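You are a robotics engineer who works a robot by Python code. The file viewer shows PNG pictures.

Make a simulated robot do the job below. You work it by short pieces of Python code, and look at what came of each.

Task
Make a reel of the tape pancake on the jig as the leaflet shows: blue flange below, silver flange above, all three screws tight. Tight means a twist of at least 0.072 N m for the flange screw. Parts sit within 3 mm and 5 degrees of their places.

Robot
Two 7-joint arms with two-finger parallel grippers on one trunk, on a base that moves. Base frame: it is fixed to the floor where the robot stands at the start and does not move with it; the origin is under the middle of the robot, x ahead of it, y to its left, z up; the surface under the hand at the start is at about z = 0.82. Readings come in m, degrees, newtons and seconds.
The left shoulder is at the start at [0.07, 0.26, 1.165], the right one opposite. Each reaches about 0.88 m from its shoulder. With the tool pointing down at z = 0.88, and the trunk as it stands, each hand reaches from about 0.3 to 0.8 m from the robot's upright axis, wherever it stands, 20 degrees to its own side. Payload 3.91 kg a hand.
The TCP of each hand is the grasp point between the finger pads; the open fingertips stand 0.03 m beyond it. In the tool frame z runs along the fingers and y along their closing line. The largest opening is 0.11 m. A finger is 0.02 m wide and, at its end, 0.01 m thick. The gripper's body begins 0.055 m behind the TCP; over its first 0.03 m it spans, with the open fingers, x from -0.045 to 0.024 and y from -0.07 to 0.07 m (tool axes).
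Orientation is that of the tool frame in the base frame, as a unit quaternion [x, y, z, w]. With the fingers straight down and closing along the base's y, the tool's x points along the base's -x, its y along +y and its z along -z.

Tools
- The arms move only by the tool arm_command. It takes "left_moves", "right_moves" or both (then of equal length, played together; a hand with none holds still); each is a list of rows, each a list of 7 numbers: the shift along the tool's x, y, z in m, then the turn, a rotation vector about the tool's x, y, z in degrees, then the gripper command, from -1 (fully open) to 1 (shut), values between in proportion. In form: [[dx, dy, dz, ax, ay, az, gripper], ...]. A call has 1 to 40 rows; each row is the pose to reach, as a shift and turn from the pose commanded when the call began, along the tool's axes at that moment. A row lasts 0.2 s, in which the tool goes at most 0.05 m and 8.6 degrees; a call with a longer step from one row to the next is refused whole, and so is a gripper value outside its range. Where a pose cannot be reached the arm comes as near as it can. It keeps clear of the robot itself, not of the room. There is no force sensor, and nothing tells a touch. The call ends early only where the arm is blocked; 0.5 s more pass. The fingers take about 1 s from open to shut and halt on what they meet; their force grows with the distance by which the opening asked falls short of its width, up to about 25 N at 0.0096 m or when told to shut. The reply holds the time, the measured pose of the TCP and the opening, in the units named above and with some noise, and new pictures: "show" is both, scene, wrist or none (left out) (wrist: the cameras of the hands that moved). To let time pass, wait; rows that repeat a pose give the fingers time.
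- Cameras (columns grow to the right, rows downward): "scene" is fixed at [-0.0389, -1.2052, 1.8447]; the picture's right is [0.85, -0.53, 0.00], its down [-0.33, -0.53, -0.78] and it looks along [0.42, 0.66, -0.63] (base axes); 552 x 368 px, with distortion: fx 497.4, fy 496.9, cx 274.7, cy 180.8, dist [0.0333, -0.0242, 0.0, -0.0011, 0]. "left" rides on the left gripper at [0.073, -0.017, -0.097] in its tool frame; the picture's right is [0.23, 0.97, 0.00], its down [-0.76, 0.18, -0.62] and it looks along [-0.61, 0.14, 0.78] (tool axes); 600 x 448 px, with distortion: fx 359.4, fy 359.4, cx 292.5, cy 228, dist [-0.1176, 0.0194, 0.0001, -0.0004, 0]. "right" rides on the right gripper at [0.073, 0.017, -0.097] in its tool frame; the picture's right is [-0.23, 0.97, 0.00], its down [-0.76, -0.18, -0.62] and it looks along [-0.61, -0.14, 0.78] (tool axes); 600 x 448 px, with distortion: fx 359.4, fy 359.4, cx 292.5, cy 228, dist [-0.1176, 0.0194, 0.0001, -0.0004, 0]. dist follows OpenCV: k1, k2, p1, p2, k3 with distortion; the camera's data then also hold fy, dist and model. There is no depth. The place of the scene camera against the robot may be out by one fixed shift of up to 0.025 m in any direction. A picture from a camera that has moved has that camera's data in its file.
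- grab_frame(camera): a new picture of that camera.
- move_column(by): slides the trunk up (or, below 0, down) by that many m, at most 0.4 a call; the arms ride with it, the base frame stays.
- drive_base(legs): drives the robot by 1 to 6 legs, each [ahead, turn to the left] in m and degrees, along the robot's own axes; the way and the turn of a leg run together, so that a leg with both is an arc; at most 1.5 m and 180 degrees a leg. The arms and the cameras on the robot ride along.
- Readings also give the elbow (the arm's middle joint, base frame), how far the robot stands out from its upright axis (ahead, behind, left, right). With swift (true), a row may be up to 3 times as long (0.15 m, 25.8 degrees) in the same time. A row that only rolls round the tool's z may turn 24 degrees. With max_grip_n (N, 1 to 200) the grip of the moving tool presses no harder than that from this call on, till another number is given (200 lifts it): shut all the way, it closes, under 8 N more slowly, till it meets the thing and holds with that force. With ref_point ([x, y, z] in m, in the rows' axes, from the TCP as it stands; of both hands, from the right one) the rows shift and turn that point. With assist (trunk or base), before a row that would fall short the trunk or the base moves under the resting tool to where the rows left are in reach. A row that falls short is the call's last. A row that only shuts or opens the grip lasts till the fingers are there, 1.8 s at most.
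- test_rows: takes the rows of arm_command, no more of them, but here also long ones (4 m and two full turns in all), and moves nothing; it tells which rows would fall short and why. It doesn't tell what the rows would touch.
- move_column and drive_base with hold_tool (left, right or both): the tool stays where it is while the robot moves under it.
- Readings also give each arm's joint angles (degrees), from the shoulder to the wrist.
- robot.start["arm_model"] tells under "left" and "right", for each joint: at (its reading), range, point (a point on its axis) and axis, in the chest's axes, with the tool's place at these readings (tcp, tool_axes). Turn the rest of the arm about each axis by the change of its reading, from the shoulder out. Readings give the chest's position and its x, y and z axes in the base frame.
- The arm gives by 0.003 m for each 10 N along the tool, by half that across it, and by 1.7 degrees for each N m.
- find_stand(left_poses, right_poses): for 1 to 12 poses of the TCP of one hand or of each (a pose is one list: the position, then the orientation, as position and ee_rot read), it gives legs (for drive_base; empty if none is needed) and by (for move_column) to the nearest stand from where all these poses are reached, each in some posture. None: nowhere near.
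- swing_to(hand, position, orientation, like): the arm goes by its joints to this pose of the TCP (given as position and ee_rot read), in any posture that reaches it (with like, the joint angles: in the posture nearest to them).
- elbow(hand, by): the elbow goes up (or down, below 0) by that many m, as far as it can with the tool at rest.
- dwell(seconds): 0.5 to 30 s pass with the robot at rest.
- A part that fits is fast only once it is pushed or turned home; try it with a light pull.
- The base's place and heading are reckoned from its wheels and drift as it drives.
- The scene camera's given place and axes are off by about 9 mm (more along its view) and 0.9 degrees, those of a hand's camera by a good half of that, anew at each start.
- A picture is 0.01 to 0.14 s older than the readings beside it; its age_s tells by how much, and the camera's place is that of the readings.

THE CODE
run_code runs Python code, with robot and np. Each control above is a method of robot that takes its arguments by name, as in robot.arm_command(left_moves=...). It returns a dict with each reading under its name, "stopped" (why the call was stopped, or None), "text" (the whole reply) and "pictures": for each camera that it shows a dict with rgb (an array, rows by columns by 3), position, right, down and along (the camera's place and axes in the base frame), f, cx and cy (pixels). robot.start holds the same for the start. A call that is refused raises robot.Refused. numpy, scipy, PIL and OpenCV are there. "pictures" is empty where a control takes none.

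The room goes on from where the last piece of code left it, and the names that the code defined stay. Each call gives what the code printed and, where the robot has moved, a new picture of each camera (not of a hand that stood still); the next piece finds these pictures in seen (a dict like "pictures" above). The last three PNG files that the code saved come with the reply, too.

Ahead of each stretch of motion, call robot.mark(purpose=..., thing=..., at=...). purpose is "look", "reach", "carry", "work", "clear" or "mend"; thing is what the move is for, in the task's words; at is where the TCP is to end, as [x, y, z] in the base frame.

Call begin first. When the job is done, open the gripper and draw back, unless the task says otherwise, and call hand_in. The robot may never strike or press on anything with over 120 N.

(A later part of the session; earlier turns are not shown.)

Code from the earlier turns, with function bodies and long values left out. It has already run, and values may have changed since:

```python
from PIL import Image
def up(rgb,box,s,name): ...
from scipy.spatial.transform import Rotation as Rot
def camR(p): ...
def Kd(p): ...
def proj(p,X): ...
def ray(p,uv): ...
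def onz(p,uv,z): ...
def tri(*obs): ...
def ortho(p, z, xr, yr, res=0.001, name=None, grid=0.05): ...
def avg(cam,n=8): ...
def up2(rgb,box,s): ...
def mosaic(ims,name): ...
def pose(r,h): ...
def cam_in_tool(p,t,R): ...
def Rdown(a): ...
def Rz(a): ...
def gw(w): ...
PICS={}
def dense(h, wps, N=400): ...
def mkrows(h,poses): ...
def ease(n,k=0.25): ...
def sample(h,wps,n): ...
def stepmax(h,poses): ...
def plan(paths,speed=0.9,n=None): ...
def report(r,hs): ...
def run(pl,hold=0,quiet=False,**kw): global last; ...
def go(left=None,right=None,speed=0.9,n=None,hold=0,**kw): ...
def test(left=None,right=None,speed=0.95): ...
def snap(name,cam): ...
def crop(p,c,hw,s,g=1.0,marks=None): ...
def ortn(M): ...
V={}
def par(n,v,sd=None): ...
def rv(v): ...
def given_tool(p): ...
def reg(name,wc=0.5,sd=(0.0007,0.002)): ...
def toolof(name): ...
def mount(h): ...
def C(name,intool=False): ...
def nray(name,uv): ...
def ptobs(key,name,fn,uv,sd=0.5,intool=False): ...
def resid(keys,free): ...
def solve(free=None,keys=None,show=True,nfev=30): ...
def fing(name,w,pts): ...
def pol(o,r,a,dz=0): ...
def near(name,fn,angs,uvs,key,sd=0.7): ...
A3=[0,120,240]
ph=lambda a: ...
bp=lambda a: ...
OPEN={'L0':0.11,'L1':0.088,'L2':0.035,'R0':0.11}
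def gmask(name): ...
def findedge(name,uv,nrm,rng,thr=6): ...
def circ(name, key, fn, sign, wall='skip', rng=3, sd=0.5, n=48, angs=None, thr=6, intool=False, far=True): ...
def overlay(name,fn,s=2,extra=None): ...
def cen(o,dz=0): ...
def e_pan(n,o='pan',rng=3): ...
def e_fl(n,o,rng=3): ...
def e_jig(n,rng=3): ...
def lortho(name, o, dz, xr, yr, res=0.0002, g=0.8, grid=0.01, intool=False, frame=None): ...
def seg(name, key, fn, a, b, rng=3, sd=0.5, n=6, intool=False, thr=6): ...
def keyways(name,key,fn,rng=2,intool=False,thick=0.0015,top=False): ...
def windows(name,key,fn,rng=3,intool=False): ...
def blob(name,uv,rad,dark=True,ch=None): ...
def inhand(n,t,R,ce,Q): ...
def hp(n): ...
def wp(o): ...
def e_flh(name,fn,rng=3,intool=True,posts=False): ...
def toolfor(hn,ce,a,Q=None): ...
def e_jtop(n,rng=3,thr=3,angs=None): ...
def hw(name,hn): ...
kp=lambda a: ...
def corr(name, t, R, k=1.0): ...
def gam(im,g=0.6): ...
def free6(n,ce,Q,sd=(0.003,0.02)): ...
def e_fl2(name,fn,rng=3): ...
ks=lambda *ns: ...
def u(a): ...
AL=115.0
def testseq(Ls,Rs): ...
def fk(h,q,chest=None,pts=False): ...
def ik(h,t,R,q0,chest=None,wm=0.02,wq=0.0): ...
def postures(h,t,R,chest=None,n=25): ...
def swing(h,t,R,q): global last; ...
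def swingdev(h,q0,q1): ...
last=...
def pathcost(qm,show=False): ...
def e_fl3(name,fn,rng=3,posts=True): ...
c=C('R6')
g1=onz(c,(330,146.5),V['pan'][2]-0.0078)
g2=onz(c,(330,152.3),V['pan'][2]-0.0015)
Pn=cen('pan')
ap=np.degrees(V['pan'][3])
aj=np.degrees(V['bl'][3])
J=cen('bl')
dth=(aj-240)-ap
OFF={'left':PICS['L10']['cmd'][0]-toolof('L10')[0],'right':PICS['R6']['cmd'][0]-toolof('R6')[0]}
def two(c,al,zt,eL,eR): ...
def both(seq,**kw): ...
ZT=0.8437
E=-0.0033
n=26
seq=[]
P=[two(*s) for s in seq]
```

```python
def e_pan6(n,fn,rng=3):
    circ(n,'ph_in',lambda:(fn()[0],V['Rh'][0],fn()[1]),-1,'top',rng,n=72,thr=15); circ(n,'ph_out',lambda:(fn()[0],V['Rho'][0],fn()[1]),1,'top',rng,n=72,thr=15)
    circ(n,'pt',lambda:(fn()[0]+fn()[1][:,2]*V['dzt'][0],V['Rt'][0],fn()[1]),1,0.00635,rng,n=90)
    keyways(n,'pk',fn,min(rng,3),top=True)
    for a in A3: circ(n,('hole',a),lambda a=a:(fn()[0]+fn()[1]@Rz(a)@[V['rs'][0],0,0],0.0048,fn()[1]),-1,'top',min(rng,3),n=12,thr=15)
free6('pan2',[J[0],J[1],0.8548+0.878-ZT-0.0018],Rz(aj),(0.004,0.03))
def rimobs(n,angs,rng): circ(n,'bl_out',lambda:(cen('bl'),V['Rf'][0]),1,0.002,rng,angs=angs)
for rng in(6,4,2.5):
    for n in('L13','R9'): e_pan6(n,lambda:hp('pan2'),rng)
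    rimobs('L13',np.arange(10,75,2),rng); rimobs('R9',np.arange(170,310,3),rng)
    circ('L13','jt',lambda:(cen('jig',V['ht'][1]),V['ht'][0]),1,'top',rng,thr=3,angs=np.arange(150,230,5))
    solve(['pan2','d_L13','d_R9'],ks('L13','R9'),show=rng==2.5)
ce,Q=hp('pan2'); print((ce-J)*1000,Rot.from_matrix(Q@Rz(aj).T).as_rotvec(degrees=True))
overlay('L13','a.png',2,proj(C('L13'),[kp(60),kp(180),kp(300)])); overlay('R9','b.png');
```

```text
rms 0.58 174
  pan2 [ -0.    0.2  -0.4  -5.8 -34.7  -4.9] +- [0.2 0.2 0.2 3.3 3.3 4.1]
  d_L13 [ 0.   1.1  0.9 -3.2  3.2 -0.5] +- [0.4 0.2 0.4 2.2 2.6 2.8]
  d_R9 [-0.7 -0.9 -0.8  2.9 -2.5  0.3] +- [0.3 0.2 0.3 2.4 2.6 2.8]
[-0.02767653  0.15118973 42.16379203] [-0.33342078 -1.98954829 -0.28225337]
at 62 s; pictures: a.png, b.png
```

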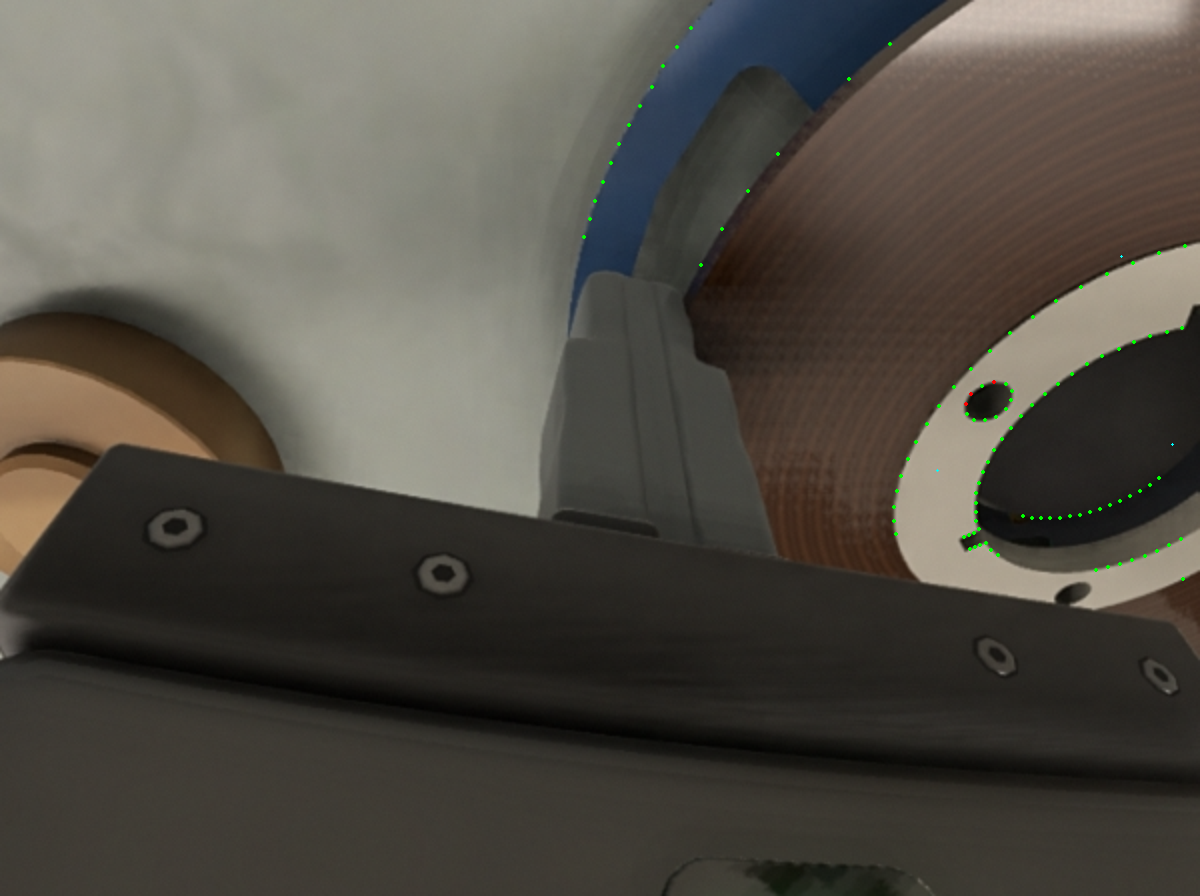

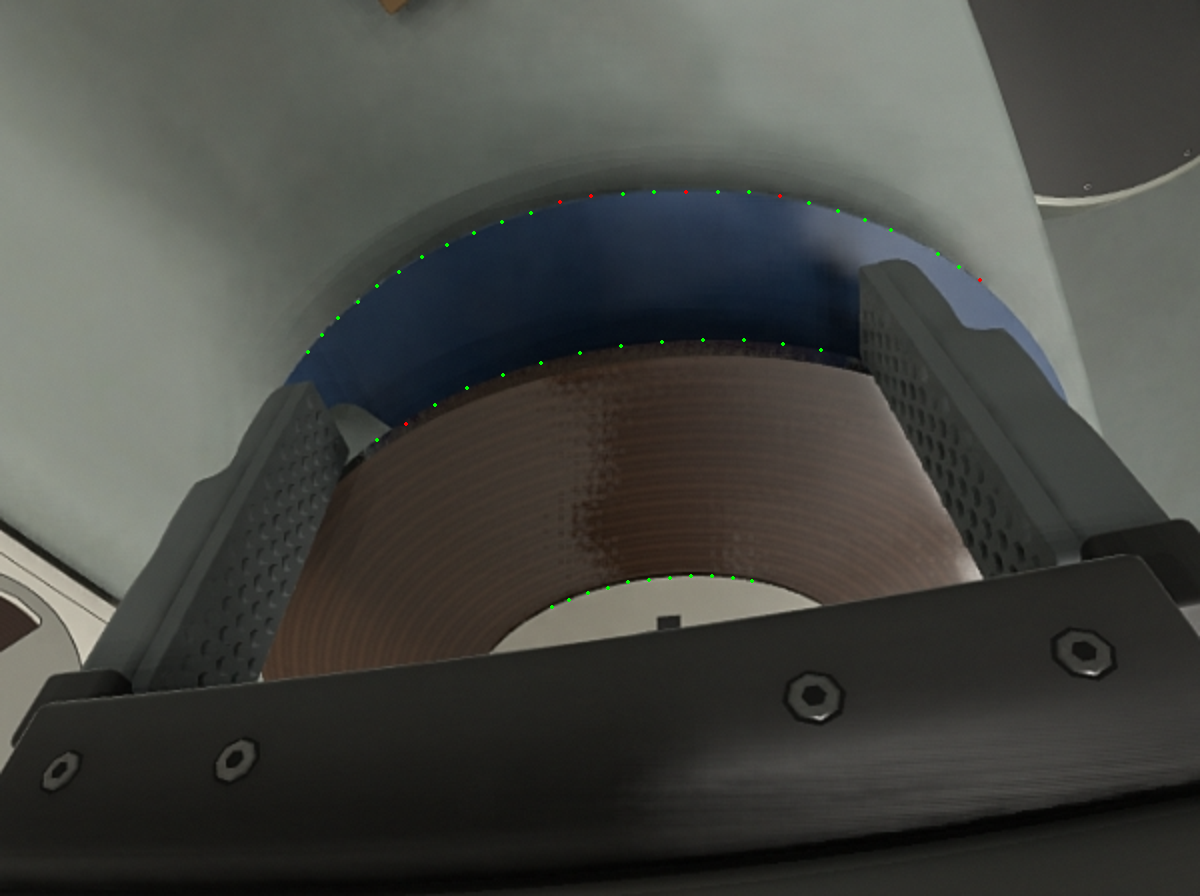

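```python
A2=AL+dth+0.3
both([(J,A2,z,E,E) for z in(0.875,0.870,0.865,0.861,0.857,0.853,0.850,0.848)])
p=snap('L14','left'); OPEN['L14']=0.0; reg('L14',0,(0.001,0.003)); p=snap('R10','right'); OPEN['R10']=0.11; reg('R10',0,(0.001,0.003))
gam(up2(PICS['L14']['rgb'],(400,100,600,320),5)).save('a.png')
```

```text
left pos [ 0.5411 -0.0404  0.8771] err mm [ 2.7  3.4 -1.3] rot err [ 0.45 -0.1   0.22] open 0.0001 q [102.1, -12.0, -119.1, 71.5, -63.8, 20.9, -29.1] elb [0.4298, 0.1558, 1.2281]
right pos [ 0.4422 -0.2536  0.876 ] err mm [-1.1 -3.1 -1.8] rot err [-0.54  0.2  -0.47] open 0.1099 q [107.2, 34.8, -122.0, 122.2, -64.7, 0.9, 108.6] elb [0.3882, -0.4515, 1.2438]
t 63.9 stopped None chest [0.0019, -0.0005, 1.1637]
at 64 s; pictures: scene, right, left, a.png
```

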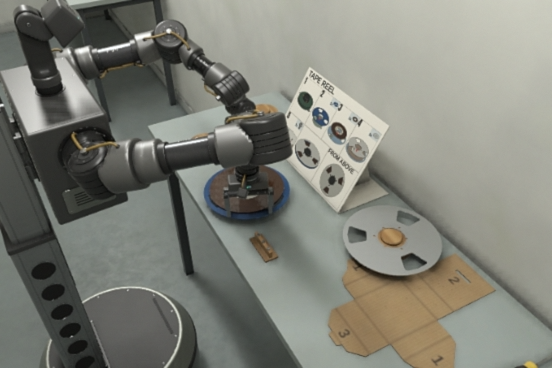

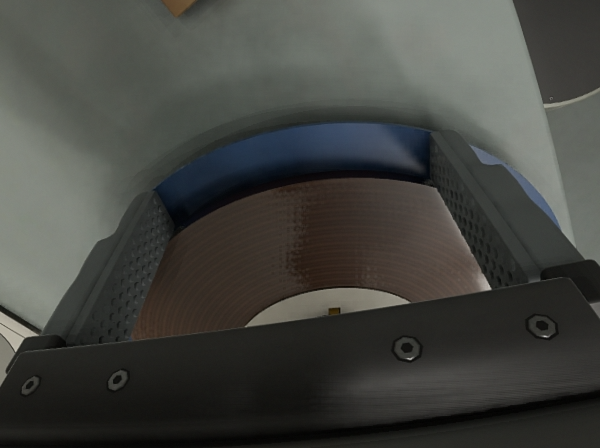

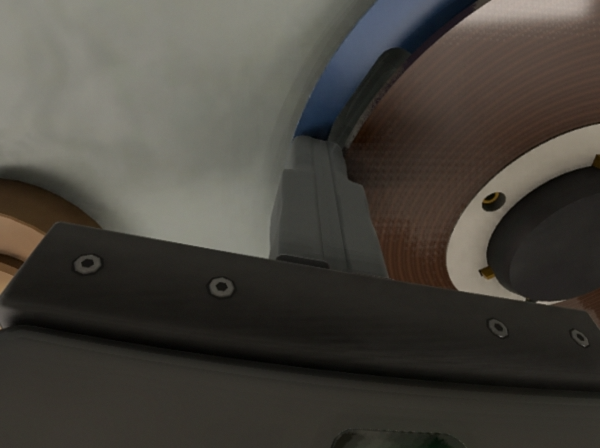

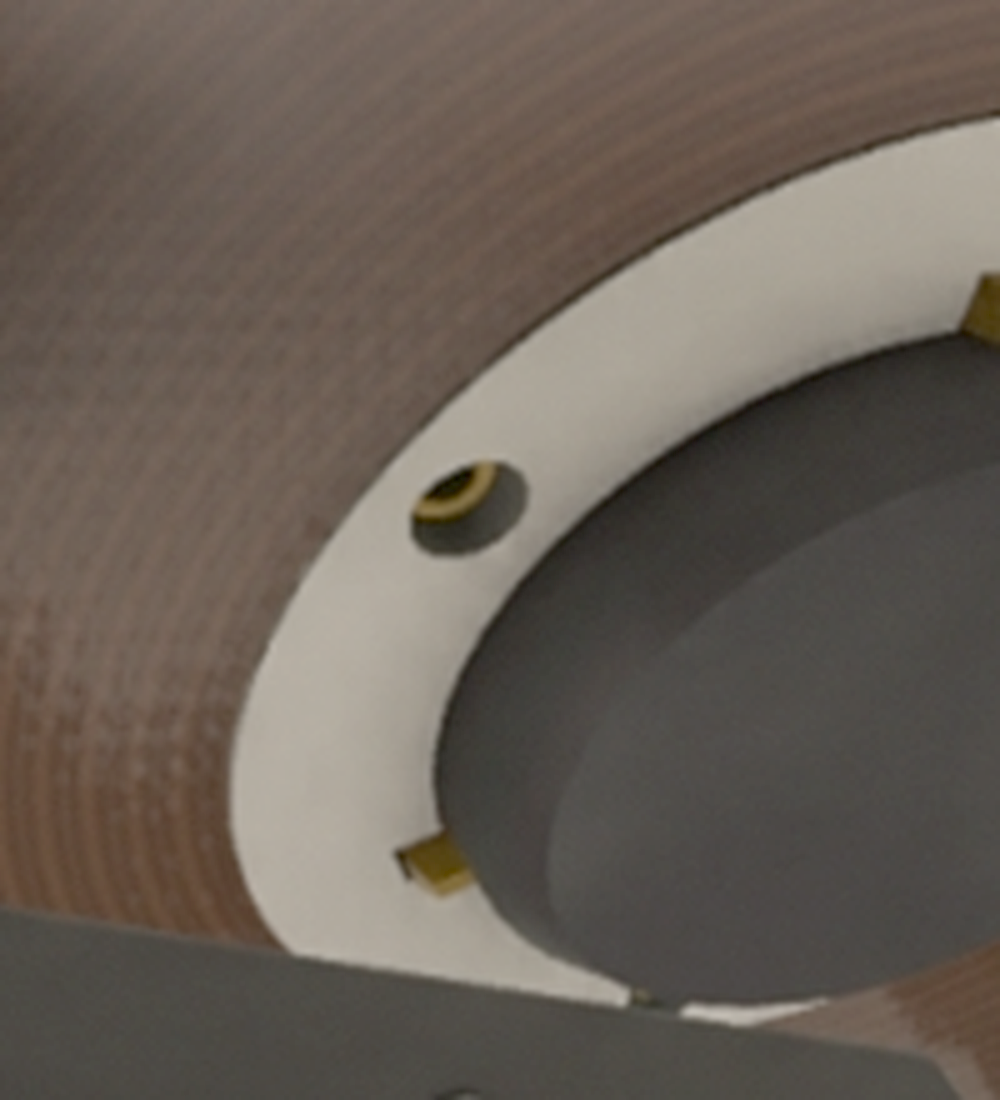

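```python
c0=onz(C('R0'),(212.5,307),0.848); w0=onz(C('R0'),(236,266),0.848); print(c0,np.degrees(np.arctan2(*(w0-c0)[[1,0]])))
par('sil',[c0[0],c0[1],0.8478,np.arctan2(*(w0-c0)[[1,0]])],np.array([0.02,0.02,0.0005,0.2]))
for rng in(8,4,2):
    circ('R0','s_out',lambda:(cen('sil'),V['Rf'][0]),1,0.002,rng,n=90); circ('R0','s_in',lambda:(cen('sil'),V['Rh'][0]),-1,'skip',min(rng,3)); windows('R0','s_w',lambda:wp('sil'),rng)
    solve(['sil'],[k for k in ks('R0') if str(k[1]).find('s_')>=0],show=rng==2)
print(np.degrees(V['sil'][3]))
GS=pol('sil',0.0933,0,0.0235); as_=np.degrees(V['sil'][3]); print(GS)
for ch in(1.166,1.10,1.06): print(ch,ik('right',GS,Rdown(as_),[95,20,-130,45,-64,33,80],[0,0,ch]), ik('right',GS+[0,0,0.06],Rdown(as_),[95,20,-130,45,-64,33,80],[0,0,ch]))
robot.mark(purpose='clear',thing='tape pancake',at=two(J,A2,0.90,0.012,0.012)[1][0].round(4).tolist())
both([(J,A2,z,e,e) for z,e in((0.848,-0.001),(0.848,0.002),(0.850,0.005),(0.862,0.007),(0.885,0.01),(0.90,0.012))])
p=snap('L15','left'); OPEN['L15']=0.0; reg('L15'); p=snap('R11','right'); OPEN['R11']=0.11; reg('R11')
overlay('R0','a.png');
```

```text
[ 0.71870314 -0.55110948  0.848     ] 139.78350658309606
rms 0.46 61
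  sil [ 721.8 -550.5  847.8 2474.2] +- [ 0.4  0.3  0.4 12.5]
141.76366493750746
[ 0.64854212 -0.49274331  0.87128639]
1.166 (array([  95.25273355,   28.65295152, -131.76138969,   35.14147259,  -68.94149762,   34.19302525,   49.52520311]), np.float64(0.006491897437505824), np.float64(15.058502384742908)) (array([ 102.22756234,   28.40776845, -135.37894364,   37.28157117,  -73.10326657,   37.60217965,   48.48369331]), np.float64(0.0071430682432601905), np.float64(10.896733433906334))
1.1 (array([ 102.92265978,   28.25467455, -136.05987881,   37.37489322,  -73.35862222,   38.24970239,   48.41616486]), np.float64(0.007420933780251519), np.float64(10.64137778075613)) (array([ 110.11512225,   25.63284777, -146.8414567 ,   38.54063021,  -72.87322443,   48.1188938 ,   49.33876256]), np.float64(0.011181399711911223), np.float64(0.15854329914969867))
1.06 (array([ 107.69413659,   26.71105604, -142.53036424,   38.08219031,  -73.67793333,   44.21518147,   48.68784961]), np.float64(0.00980797645928896), np.float64(4.469635756214615)) (array([ 110.65416663,   22.76391171, -147.        ,   29.75332473,  -82.63032365,   50.94866172,   38.99389914]), np.float64(4.704609856003899), np.float64(8.762413017393555e-11))
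left pos [ 0.5464 -0.0312  0.9301] err mm [ 1.6 -1.3 -0.3] rot err [0.14 0.09 0.25] open 0.0001 q [107.6, -9.4, -116.3, 73.9, -66.5, 24.7, -30.0] elb [0.425, 0.1702, 1.2639]
right pos [ 0.4373 -0.2651  0.9289] err mm [ 0.4 -0.7 -0.9] rot err [ 0.    0.   -0.21] open 0.1099 q [114.8, 37.9, -120.5, 125.8, -67.0, 7.4, 109.0] elb [0.361, -0.4699, 1.2833]
t 65.6 stopped None chest [0.0016, -0.0003, 1.1638]
at 66 s; pictures: scene, right, left, a.png
```

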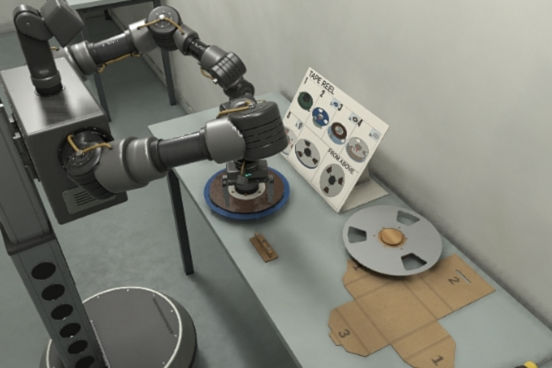

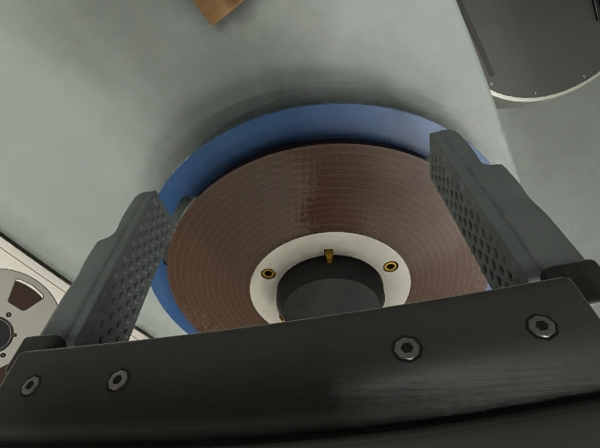

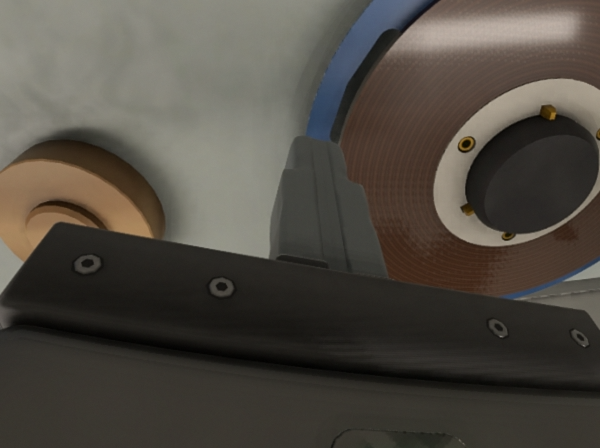

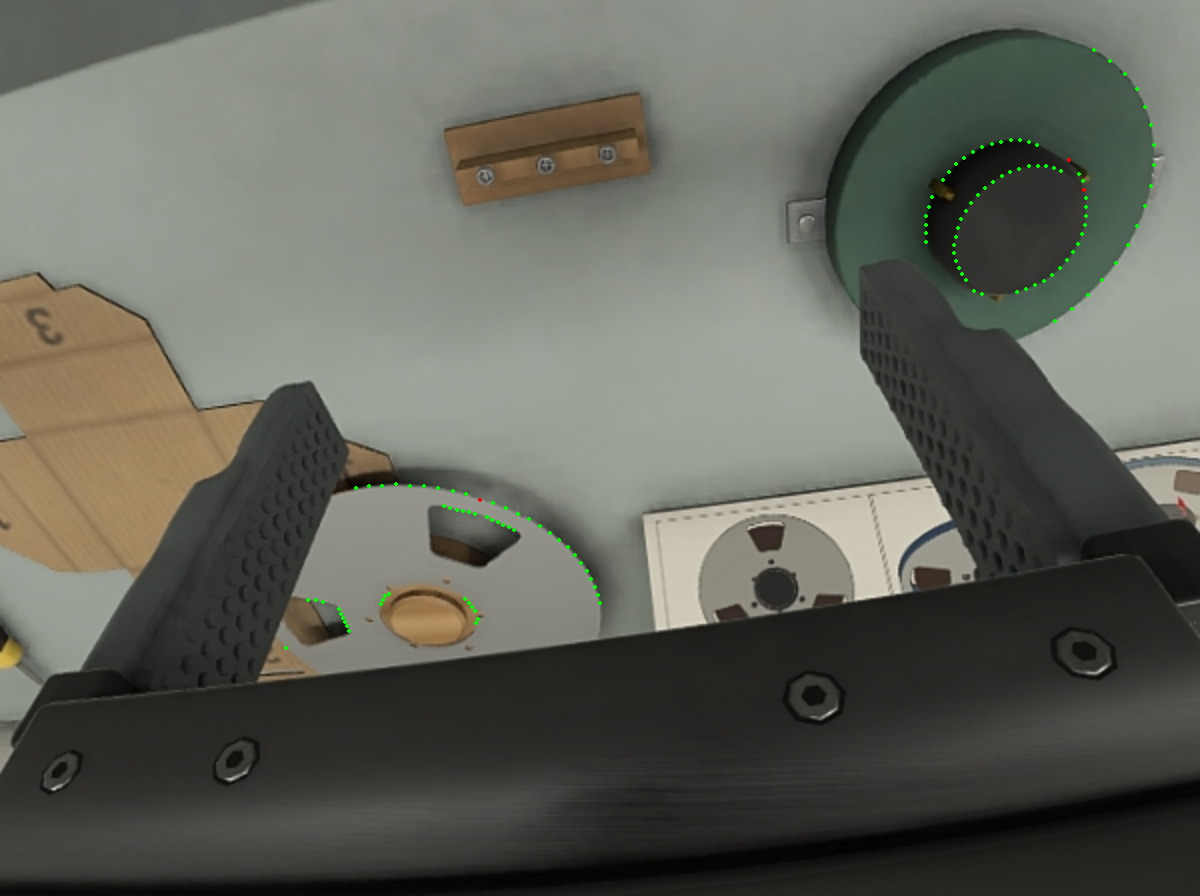

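```python
robot.mark(purpose='reach',thing='silver flange',at=GS.round(4).tolist())
Wl=[(np.array([0.54,0.01,1.0]),Rdown(268),1.0)]
Wr=[(np.array([0.53,-0.38,0.955]),Rdown(149),gw(0.06)),(GS+[0,0,0.06],Rdown(as_),gw(0.02))]
test(left=Wl,right=Wr); go(left=Wl,right=Wr)
p=snap('L16','left'); OPEN['L16']=0.0; reg('L16'); p=snap('R12','right'); OPEN['R12']=0.02; reg('R12')
def e_sil(n,fn,rng,intool=False):
    circ(n,'s_out',lambda:(fn()[0],V['Rf'][0],fn()[1]),1,0.002,rng,n=90,intool=intool); circ(n,'s_in',lambda:(fn()[0],V['Rh'][0],fn()[1]),-1,'skip',min(rng,4),n=72,intool=intool); windows(n,'s_w',fn,rng,intool)
    if rng<4:
        keyways(n,'s_k',fn,2,intool)
        for a in A3: circ(n,('s_h',a),lambda a=a:(fn()[0]+fn()[1]@Rz(a)@[V['rs'][0],0,0],V['rsh'][0],fn()[1]),-1,'top',2,n=12,intool=intool)
par('rsh',0.0027,0.001)
for rng in(10,5,2.5):
    e_sil('R12',lambda:wp('sil'),rng)
    solve(['sil','d_R12','rsh'],[k for k in ks('R0','R12') if str(k[1]).find('s_')>=0],show=rng==2.5)
overlay('R12','a.png');
```

```text
9 every row is in reach
left pos [0.5402 0.0104 1.    ] err mm [0.2 0.4 0. ] rot err [-0.   -0.23  0.17] open 0.0001 q [114.9, -2.0, -112.5, 82.1, -70.1, 27.5, -7.8] elb [0.415, 0.2187, 1.3117]
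right pos [ 0.6494 -0.4922  0.9318] err mm [0.9 0.5 0.5] rot err [ 0.05 -0.1   0.19] open 0.02 q [103.6, 28.4, -139.3, 39.9, -69.5, 40.0, 51.8] elb [0.4062, -0.4255, 1.2242]
t 67.9 stopped None chest [-0.0005, -0.0011, 1.1644]
rms 0.47 202
  sil [ 721.6 -550.5  848.  2474.2] +- [0.3 0.2 0.3 2.1]
  d_R12 [ 0.1  1.1 -0.9  1.2  0.5  0.6] +- [0.4 0.3 0.4 1.2 0.9 1.9]
  rsh [3.1] +- [0.1]
at 68 s; pictures: scene, right, left, a.png
```

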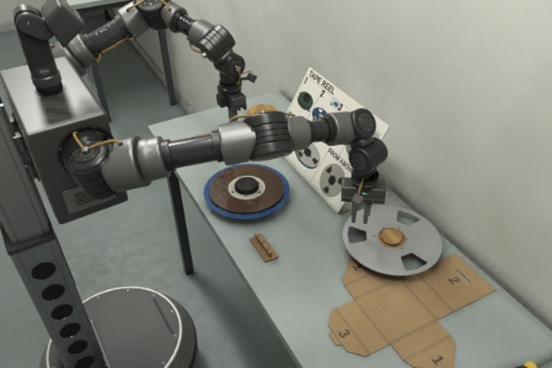

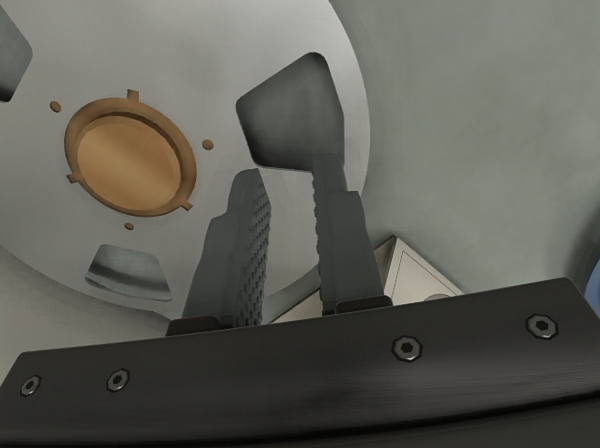

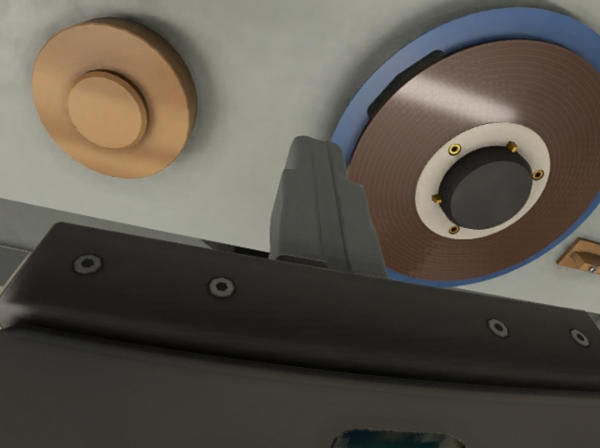

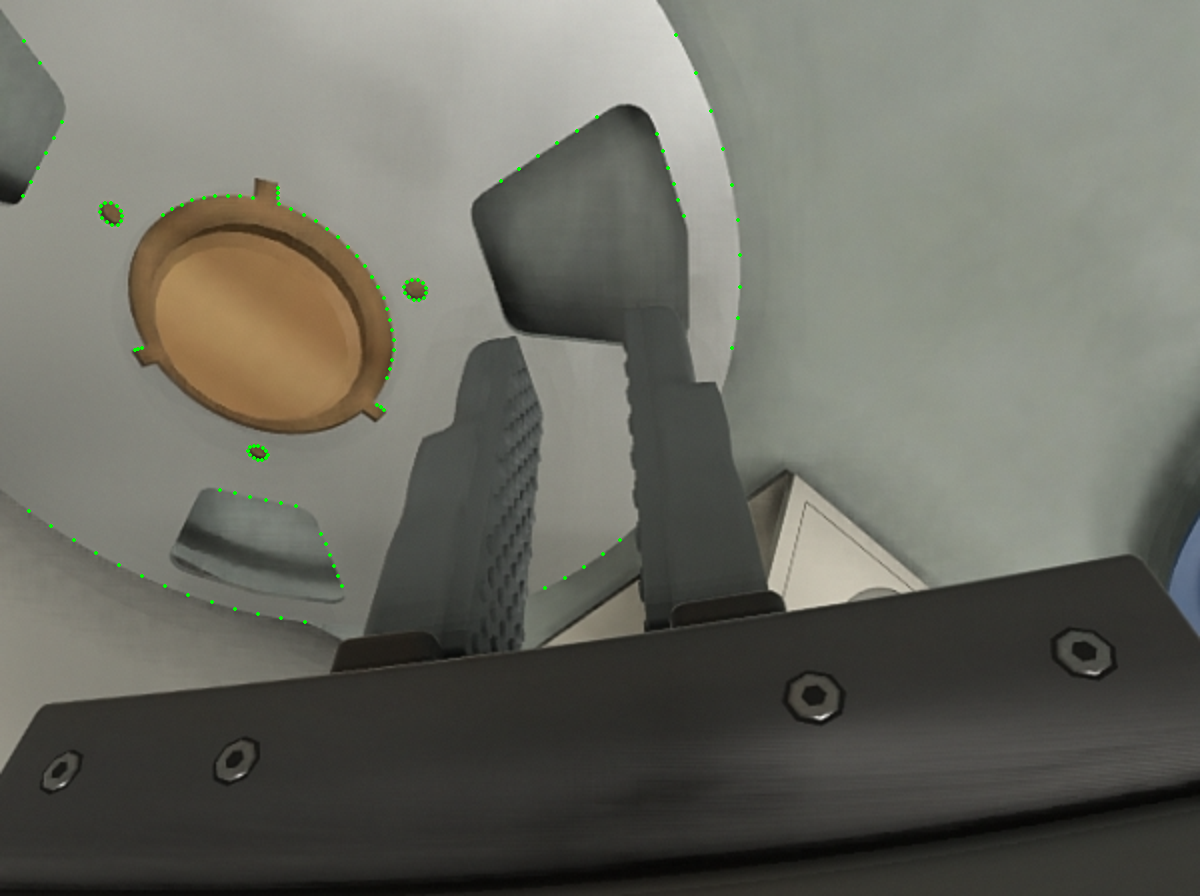

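```python
as_=np.degrees(V['sil'][3]); GS=pol('sil',0.0933,0,0.0230); wG=corr('R12',GS,Rdown(as_),0.6); print(wG[0])
robot.mark(purpose='reach',thing='silver flange',at=GS.round(4).tolist())
go(right=[(wG[0]+[0,0,0.02],wG[1],gw(0.02)),(*wG,gw(0.02))],n=5)
p=snap('R13','right'); OPEN['R13']=0.02; reg('R13')
run({'right':[(*wG,gw(0.046))]})
w_=last['right_opening']
if 0.030<w_<0.037:
    robot.mark(purpose='carry',thing='silver flange',at=[0.395,-0.148,0.882])
    go(right=[(wG[0]+[0,0,0.03],wG[1],gw(0.046))],n=4)
p=snap('R14','right'); OPEN['R14']=last['right_opening']; reg('R14')
mosaic([Image.fromarray(PICS['R13']['rgb']),Image.fromarray(p['rgb'])],'a.png')
```

```text
[ 0.64769695 -0.49333829  0.87116024]
right pos [ 0.6472 -0.4939  0.8697] err mm [-0.5 -0.6 -1.5] rot err [-0.06 -0.12  0.28] open 0.02 q [97.2, 29.5, -135.6, 39.7, -65.1, 35.4, 53.9] elb [0.4066, -0.4277, 1.1863]
t 69.3 stopped None chest [-0.0002, -0.0012, 1.1644]
right pos [ 0.6473 -0.494   0.8693] err mm [-0.4 -0.7 -1.9] rot err [-0.06 -0.12  0.28] open 0.0335 q [97.1, 29.4, -135.7, 39.4, -65.1, 35.7, 53.9] elb [0.4102, -0.4244, 1.1831]
t 74.4 stopped None chest [-0.0003, -0.0012, 1.1644]
right pos [ 0.6469 -0.4935  0.8997] err mm [-0.8 -0.2 -1.5] rot err [ 0.15 -0.02  0.13] open 0.0335 q [100.3, 29.5, -136.3, 40.3, -68.1, 36.8, 52.5] elb [0.4074, -0.4293, 1.2059]
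t 76.0 stopped None chest [-0.0002, -0.0013, 1.1644]
at 77 s; pictures: scene, right, a.png
```

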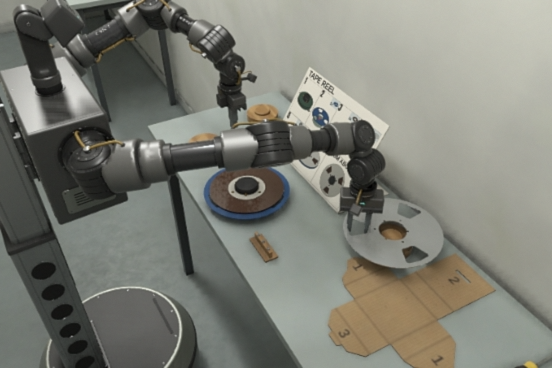

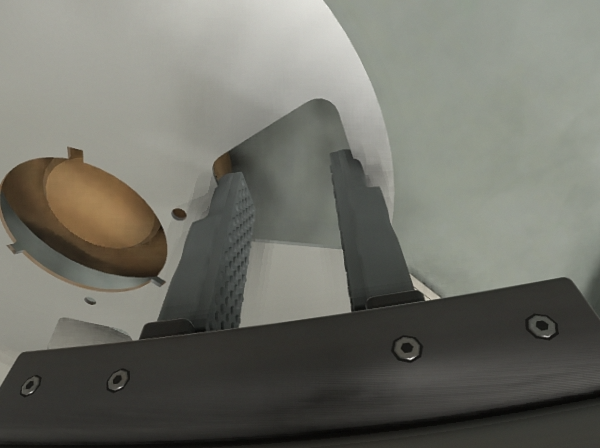

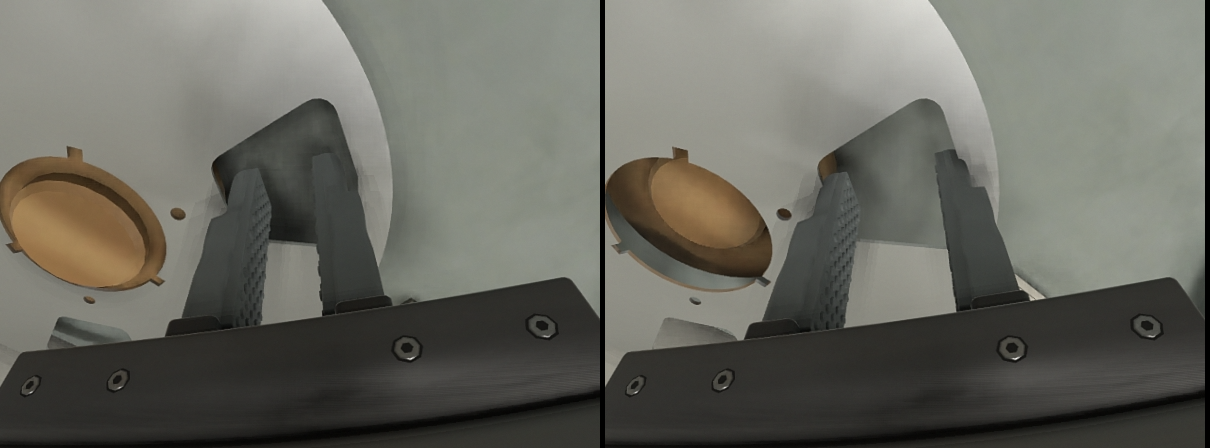

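```python
inhand('hs',*toolof('R13'),*wp('sil'))
for rng in(4,2):
    e_sil('R13',lambda:wp('sil'),rng); solve(['d_R13'],ks('R13'),show=False)
inhand('hs',*toolof('R13'),*wp('sil'))
for rng in(4,2):
    e_sil('R14',lambda:hp('hs'),rng,True); solve(['hs'],ks('R14'),show=rng==2)
print(hp('hs')[0].round(4),Rot.from_matrix(hp('hs')[1]@Rdown(0)).as_rotvec(degrees=True))
free6('pan3',cen('bl',0.009),Rz(aj),(0.003,0.02))
for rng in(4,2):
    for n in('L15','L16','R11'):
        circ(n,'ph_out',lambda:(hp('pan3')[0],V['Rho'][0],hp('pan3')[1]),1,'top',rng,n=60,thr=15)
        circ(n,'pt',lambda:(hp('pan3')[0]+hp('pan3')[1][:,2]*V['dzt'][0],V['Rt'][0],hp('pan3')[1]),1,'skip',2,n=90)
        circ(n,'bl_out',lambda:(cen('bl'),V['Rf'][0]),1,0.002,rng,n=90)
    solve(['pan3','d_L15','d_L16','d_R11'],ks('L15','L16','R11'),show=rng==2)
g=gw(0.046)
W=[(*toolfor('hs',(0.63,-0.535,0.893),146),g),(*toolfor('hs',(0.53,-0.42,0.895),158),g),(*toolfor('hs',(0.492,-0.24,0.893),173),g),(*toolfor('hs',(J[0],J[1],0.8785),aj),g)]
test(right=W)
robot.mark(purpose='carry',thing='silver flange',at=W[-1][0].round(4).tolist())
go(right=W,speed=0.7)
p=snap('R15','right'); OPEN['R15']=last['right_opening']; reg('R15'); p=snap('L17','left'); OPEN['L17']=0.0; reg('L17')
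gam(up2(PICS['R15']['rgb'],(0,100,240,340),4)).save('a.png'); gam(up2(PICS['L17']['rgb'],(380,60,600,280),4)).save('b.png')
```

```text
rms 0.53 78
  hs [-0.3  0.5 -0.4 -1.3 -0.1 -2.3] +- [0.1 0.  0.1 2.8 2.9 1.3]
[ 0.     -0.0936  0.0231] [-0.21344384  0.01724068 -0.05131648]
rms 0.47 266
  pan3 [-0.4 -0.  -0.2 -0.6 -1.9 -0. ] +- [ 0.1  0.1  0.2  1.7  1.6 20. ]
  d_L15 [-0.4  1.1  0.1  2.2  1.  -0.9] +- [0.3 0.2 0.4 1.6 1.5 1.9]
  d_L16 [-0.1  1.2 -0.3  0.6  1.4 -0.6] +- [0.3 0.2 0.4 1.2 1.4 1.8]
  d_R11 [-1.4 -0.8  0.4 -1.  -1.6  1. ] +- [0.3 0.2 0.3 1.8 1.5 1.9]
15 every row is in reach
right pos [ 0.3968 -0.1473  0.8997] err mm [ 2.   0.4 -1.5] rot err [-0.07  0.62 -0.13] open 0.0335 q [105.5, 20.5, -110.7, 129.5, -69.1, 2.3, 110.1] elb [0.4216, -0.3648, 1.2483]
t 83.6 stopped None chest [0.0, 0.0002, 1.1625]
at 85 s; pictures: scene, right, a.png, b.png
```

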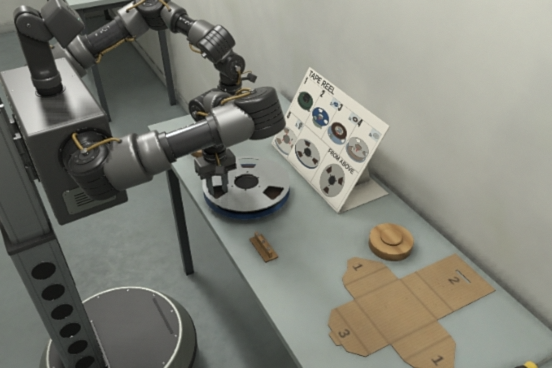

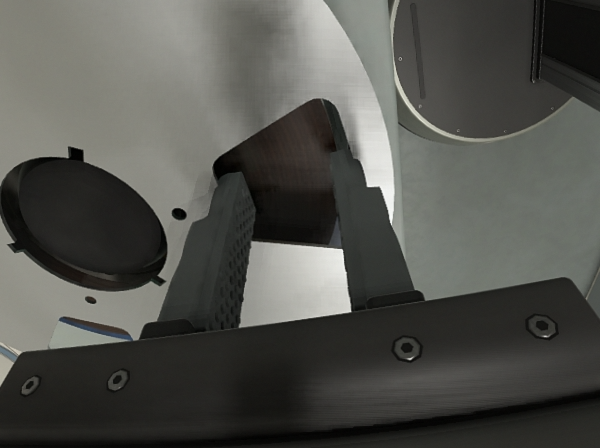

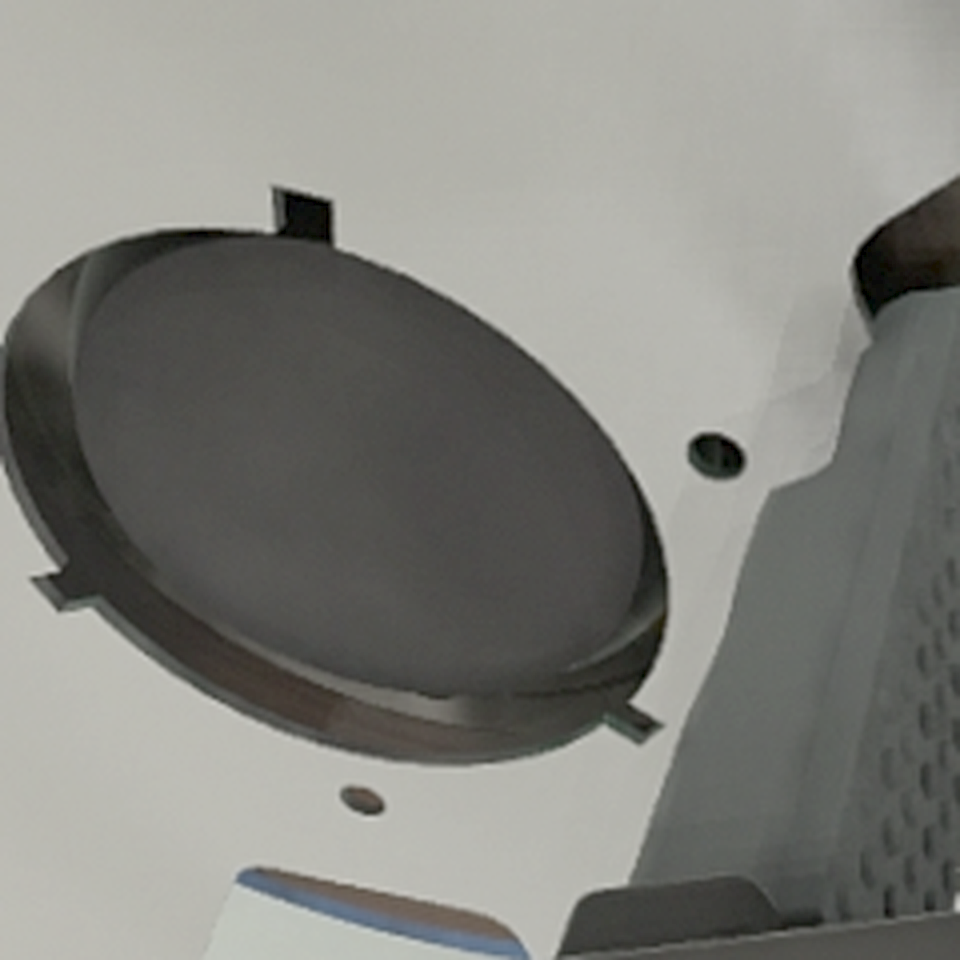

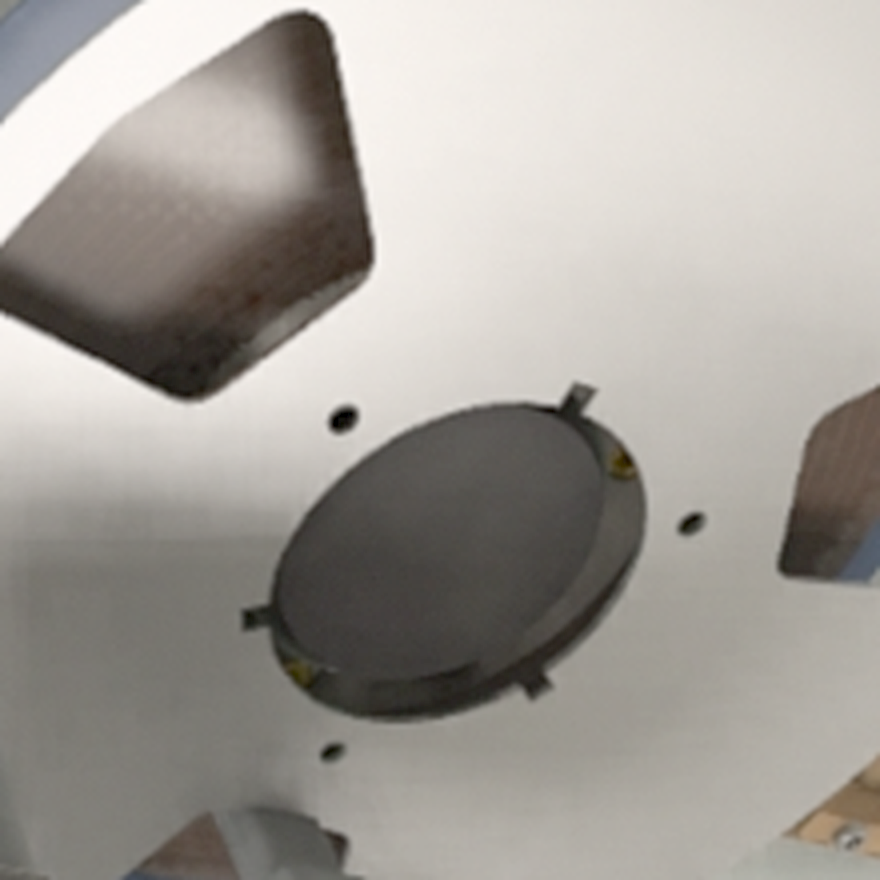

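```python
# the left hand has not moved since L16
PICS['L17']['tool']=toolof('L16'); par('d_L17',np.zeros(6),np.array([0.0002]*3+[0.0005]*3))
for rng in(5,3,2):
    e_sil('R15',lambda:hp('hs'),min(rng,3),True); e_sil('L17',lambda:hw('R15','hs'),rng)
    circ('R15','jt',lambda:(cen('jig',V['ht'][1]),V['ht'][0]),1,'top',rng,thr=4,angs=np.r_[np.arange(300,360,6),np.arange(0,150,6)])
    solve(['d_R15','d_L17','hs'],ks('R15','L17'),show=rng==2)
ce,Q=hw('R15','hs'); print('flange-jig mm',((ce-cen('bl'))*1000).round(1),'rot',Rot.from_matrix(Q@wp('bl')[1].T).as_rotvec(degrees=True).round(2))
overlay('R15',None,3).crop((0,200,1300,1100)).save('a.png'); overlay('L17',None,3,proj(C('L17'),[kp(60),kp(180),kp(300)])).crop((800,0,1800,900)).save('b.png')
```

```text
rms 0.72 237
  d_R15 [-0.2 -0.9 -0.4 -2.4  0.5 -0.6] +- [0.2 0.2 0.2 1.5 1.6 1.5]
  d_L17 [ 0.2 -0.3  0.1 -0.3 -0.2  0.3] +- [0.2 0.2 0.2 0.5 0.5 0.5]
  hs [-0.3  0.5  0.  -5.1 -0.4 -2.6] +- [0.1 0.  0.1 1.7 1.8 1. ]
flange-jig mm [-0.3  0.2 32.7] rot [-0.07  0.56  0.01]
at 85 s; pictures: a.png, b.png
```

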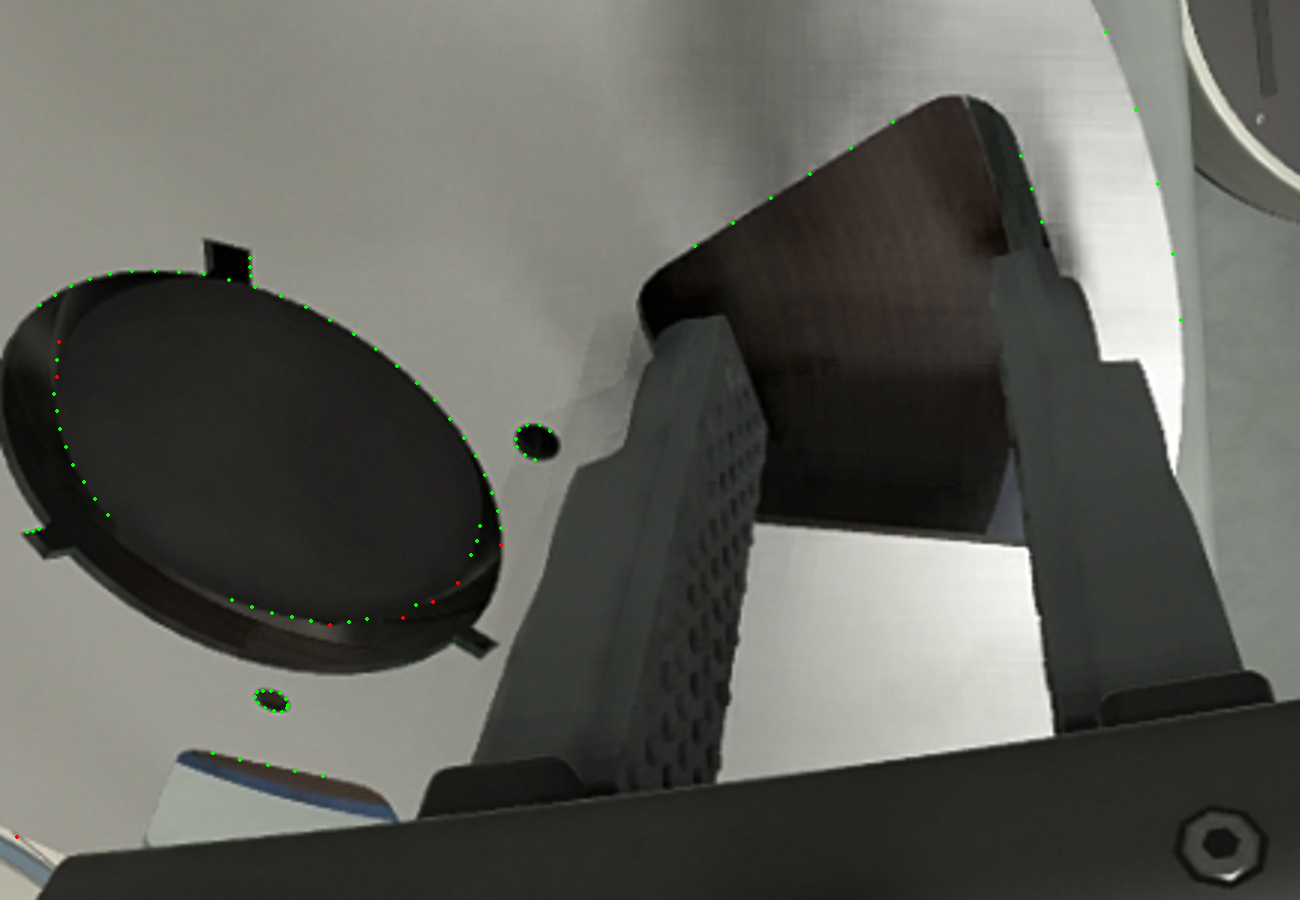

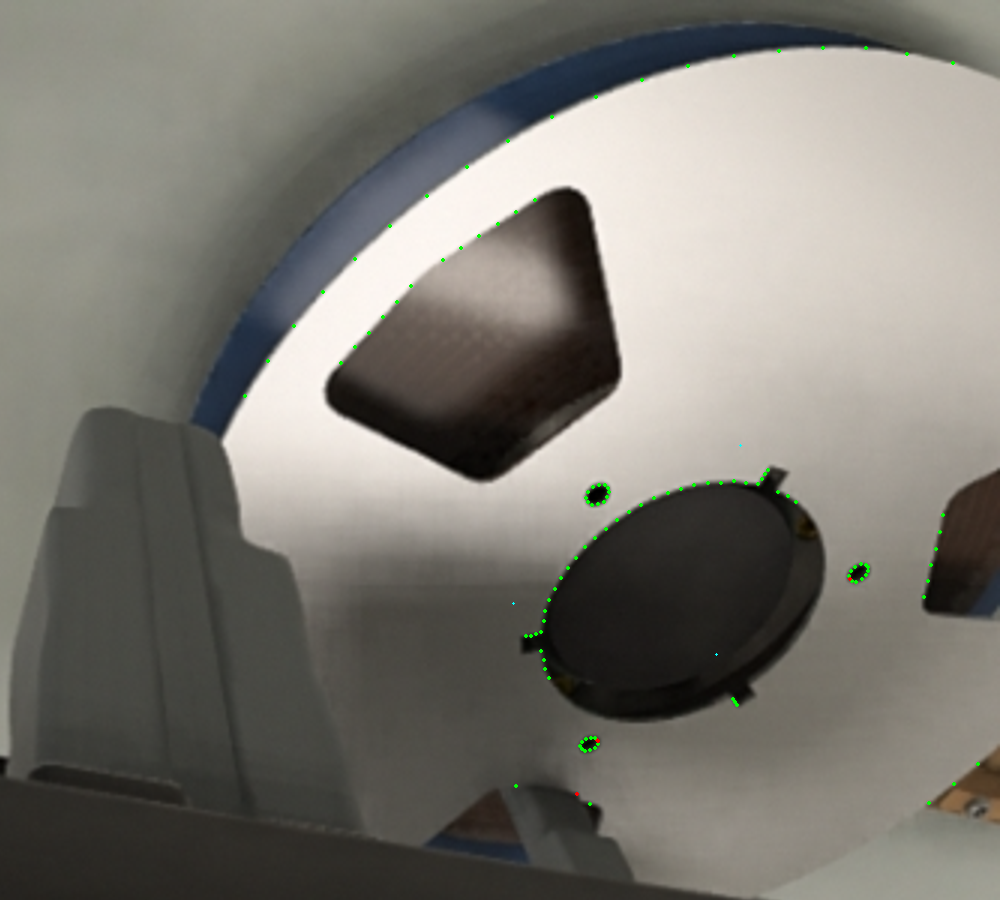

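```python
ws=[corr('R15',*toolfor('hs',cen('bl',dz),aj)) for dz in(0.029,0.024,0.020,0.0172,0.0155)]
robot.mark(purpose='carry',thing='silver flange',at=ws[-1][0].round(4).tolist())
run({'right':[(*w,g) for w in ws]})
p=snap('R16','right'); OPEN['R16']=last['right_opening']; reg('R16')
gam(up2(PICS['R16']['rgb'],(0,100,240,340),4)).save('a.png')
```

```text
right pos [ 0.3953 -0.1472  0.8838] err mm [0.4 0.7 0.6] rot err [-0.01  0.36  0.04] open 0.0335 q [103.3, 20.2, -111.8, 129.3, -69.0, -1.3, 109.8] elb [0.4294, -0.3617, 1.2346]
t 87.0 stopped None chest [-0.0001, 0.0001, 1.1625]
at 88 s; pictures: scene, right, a.png
```

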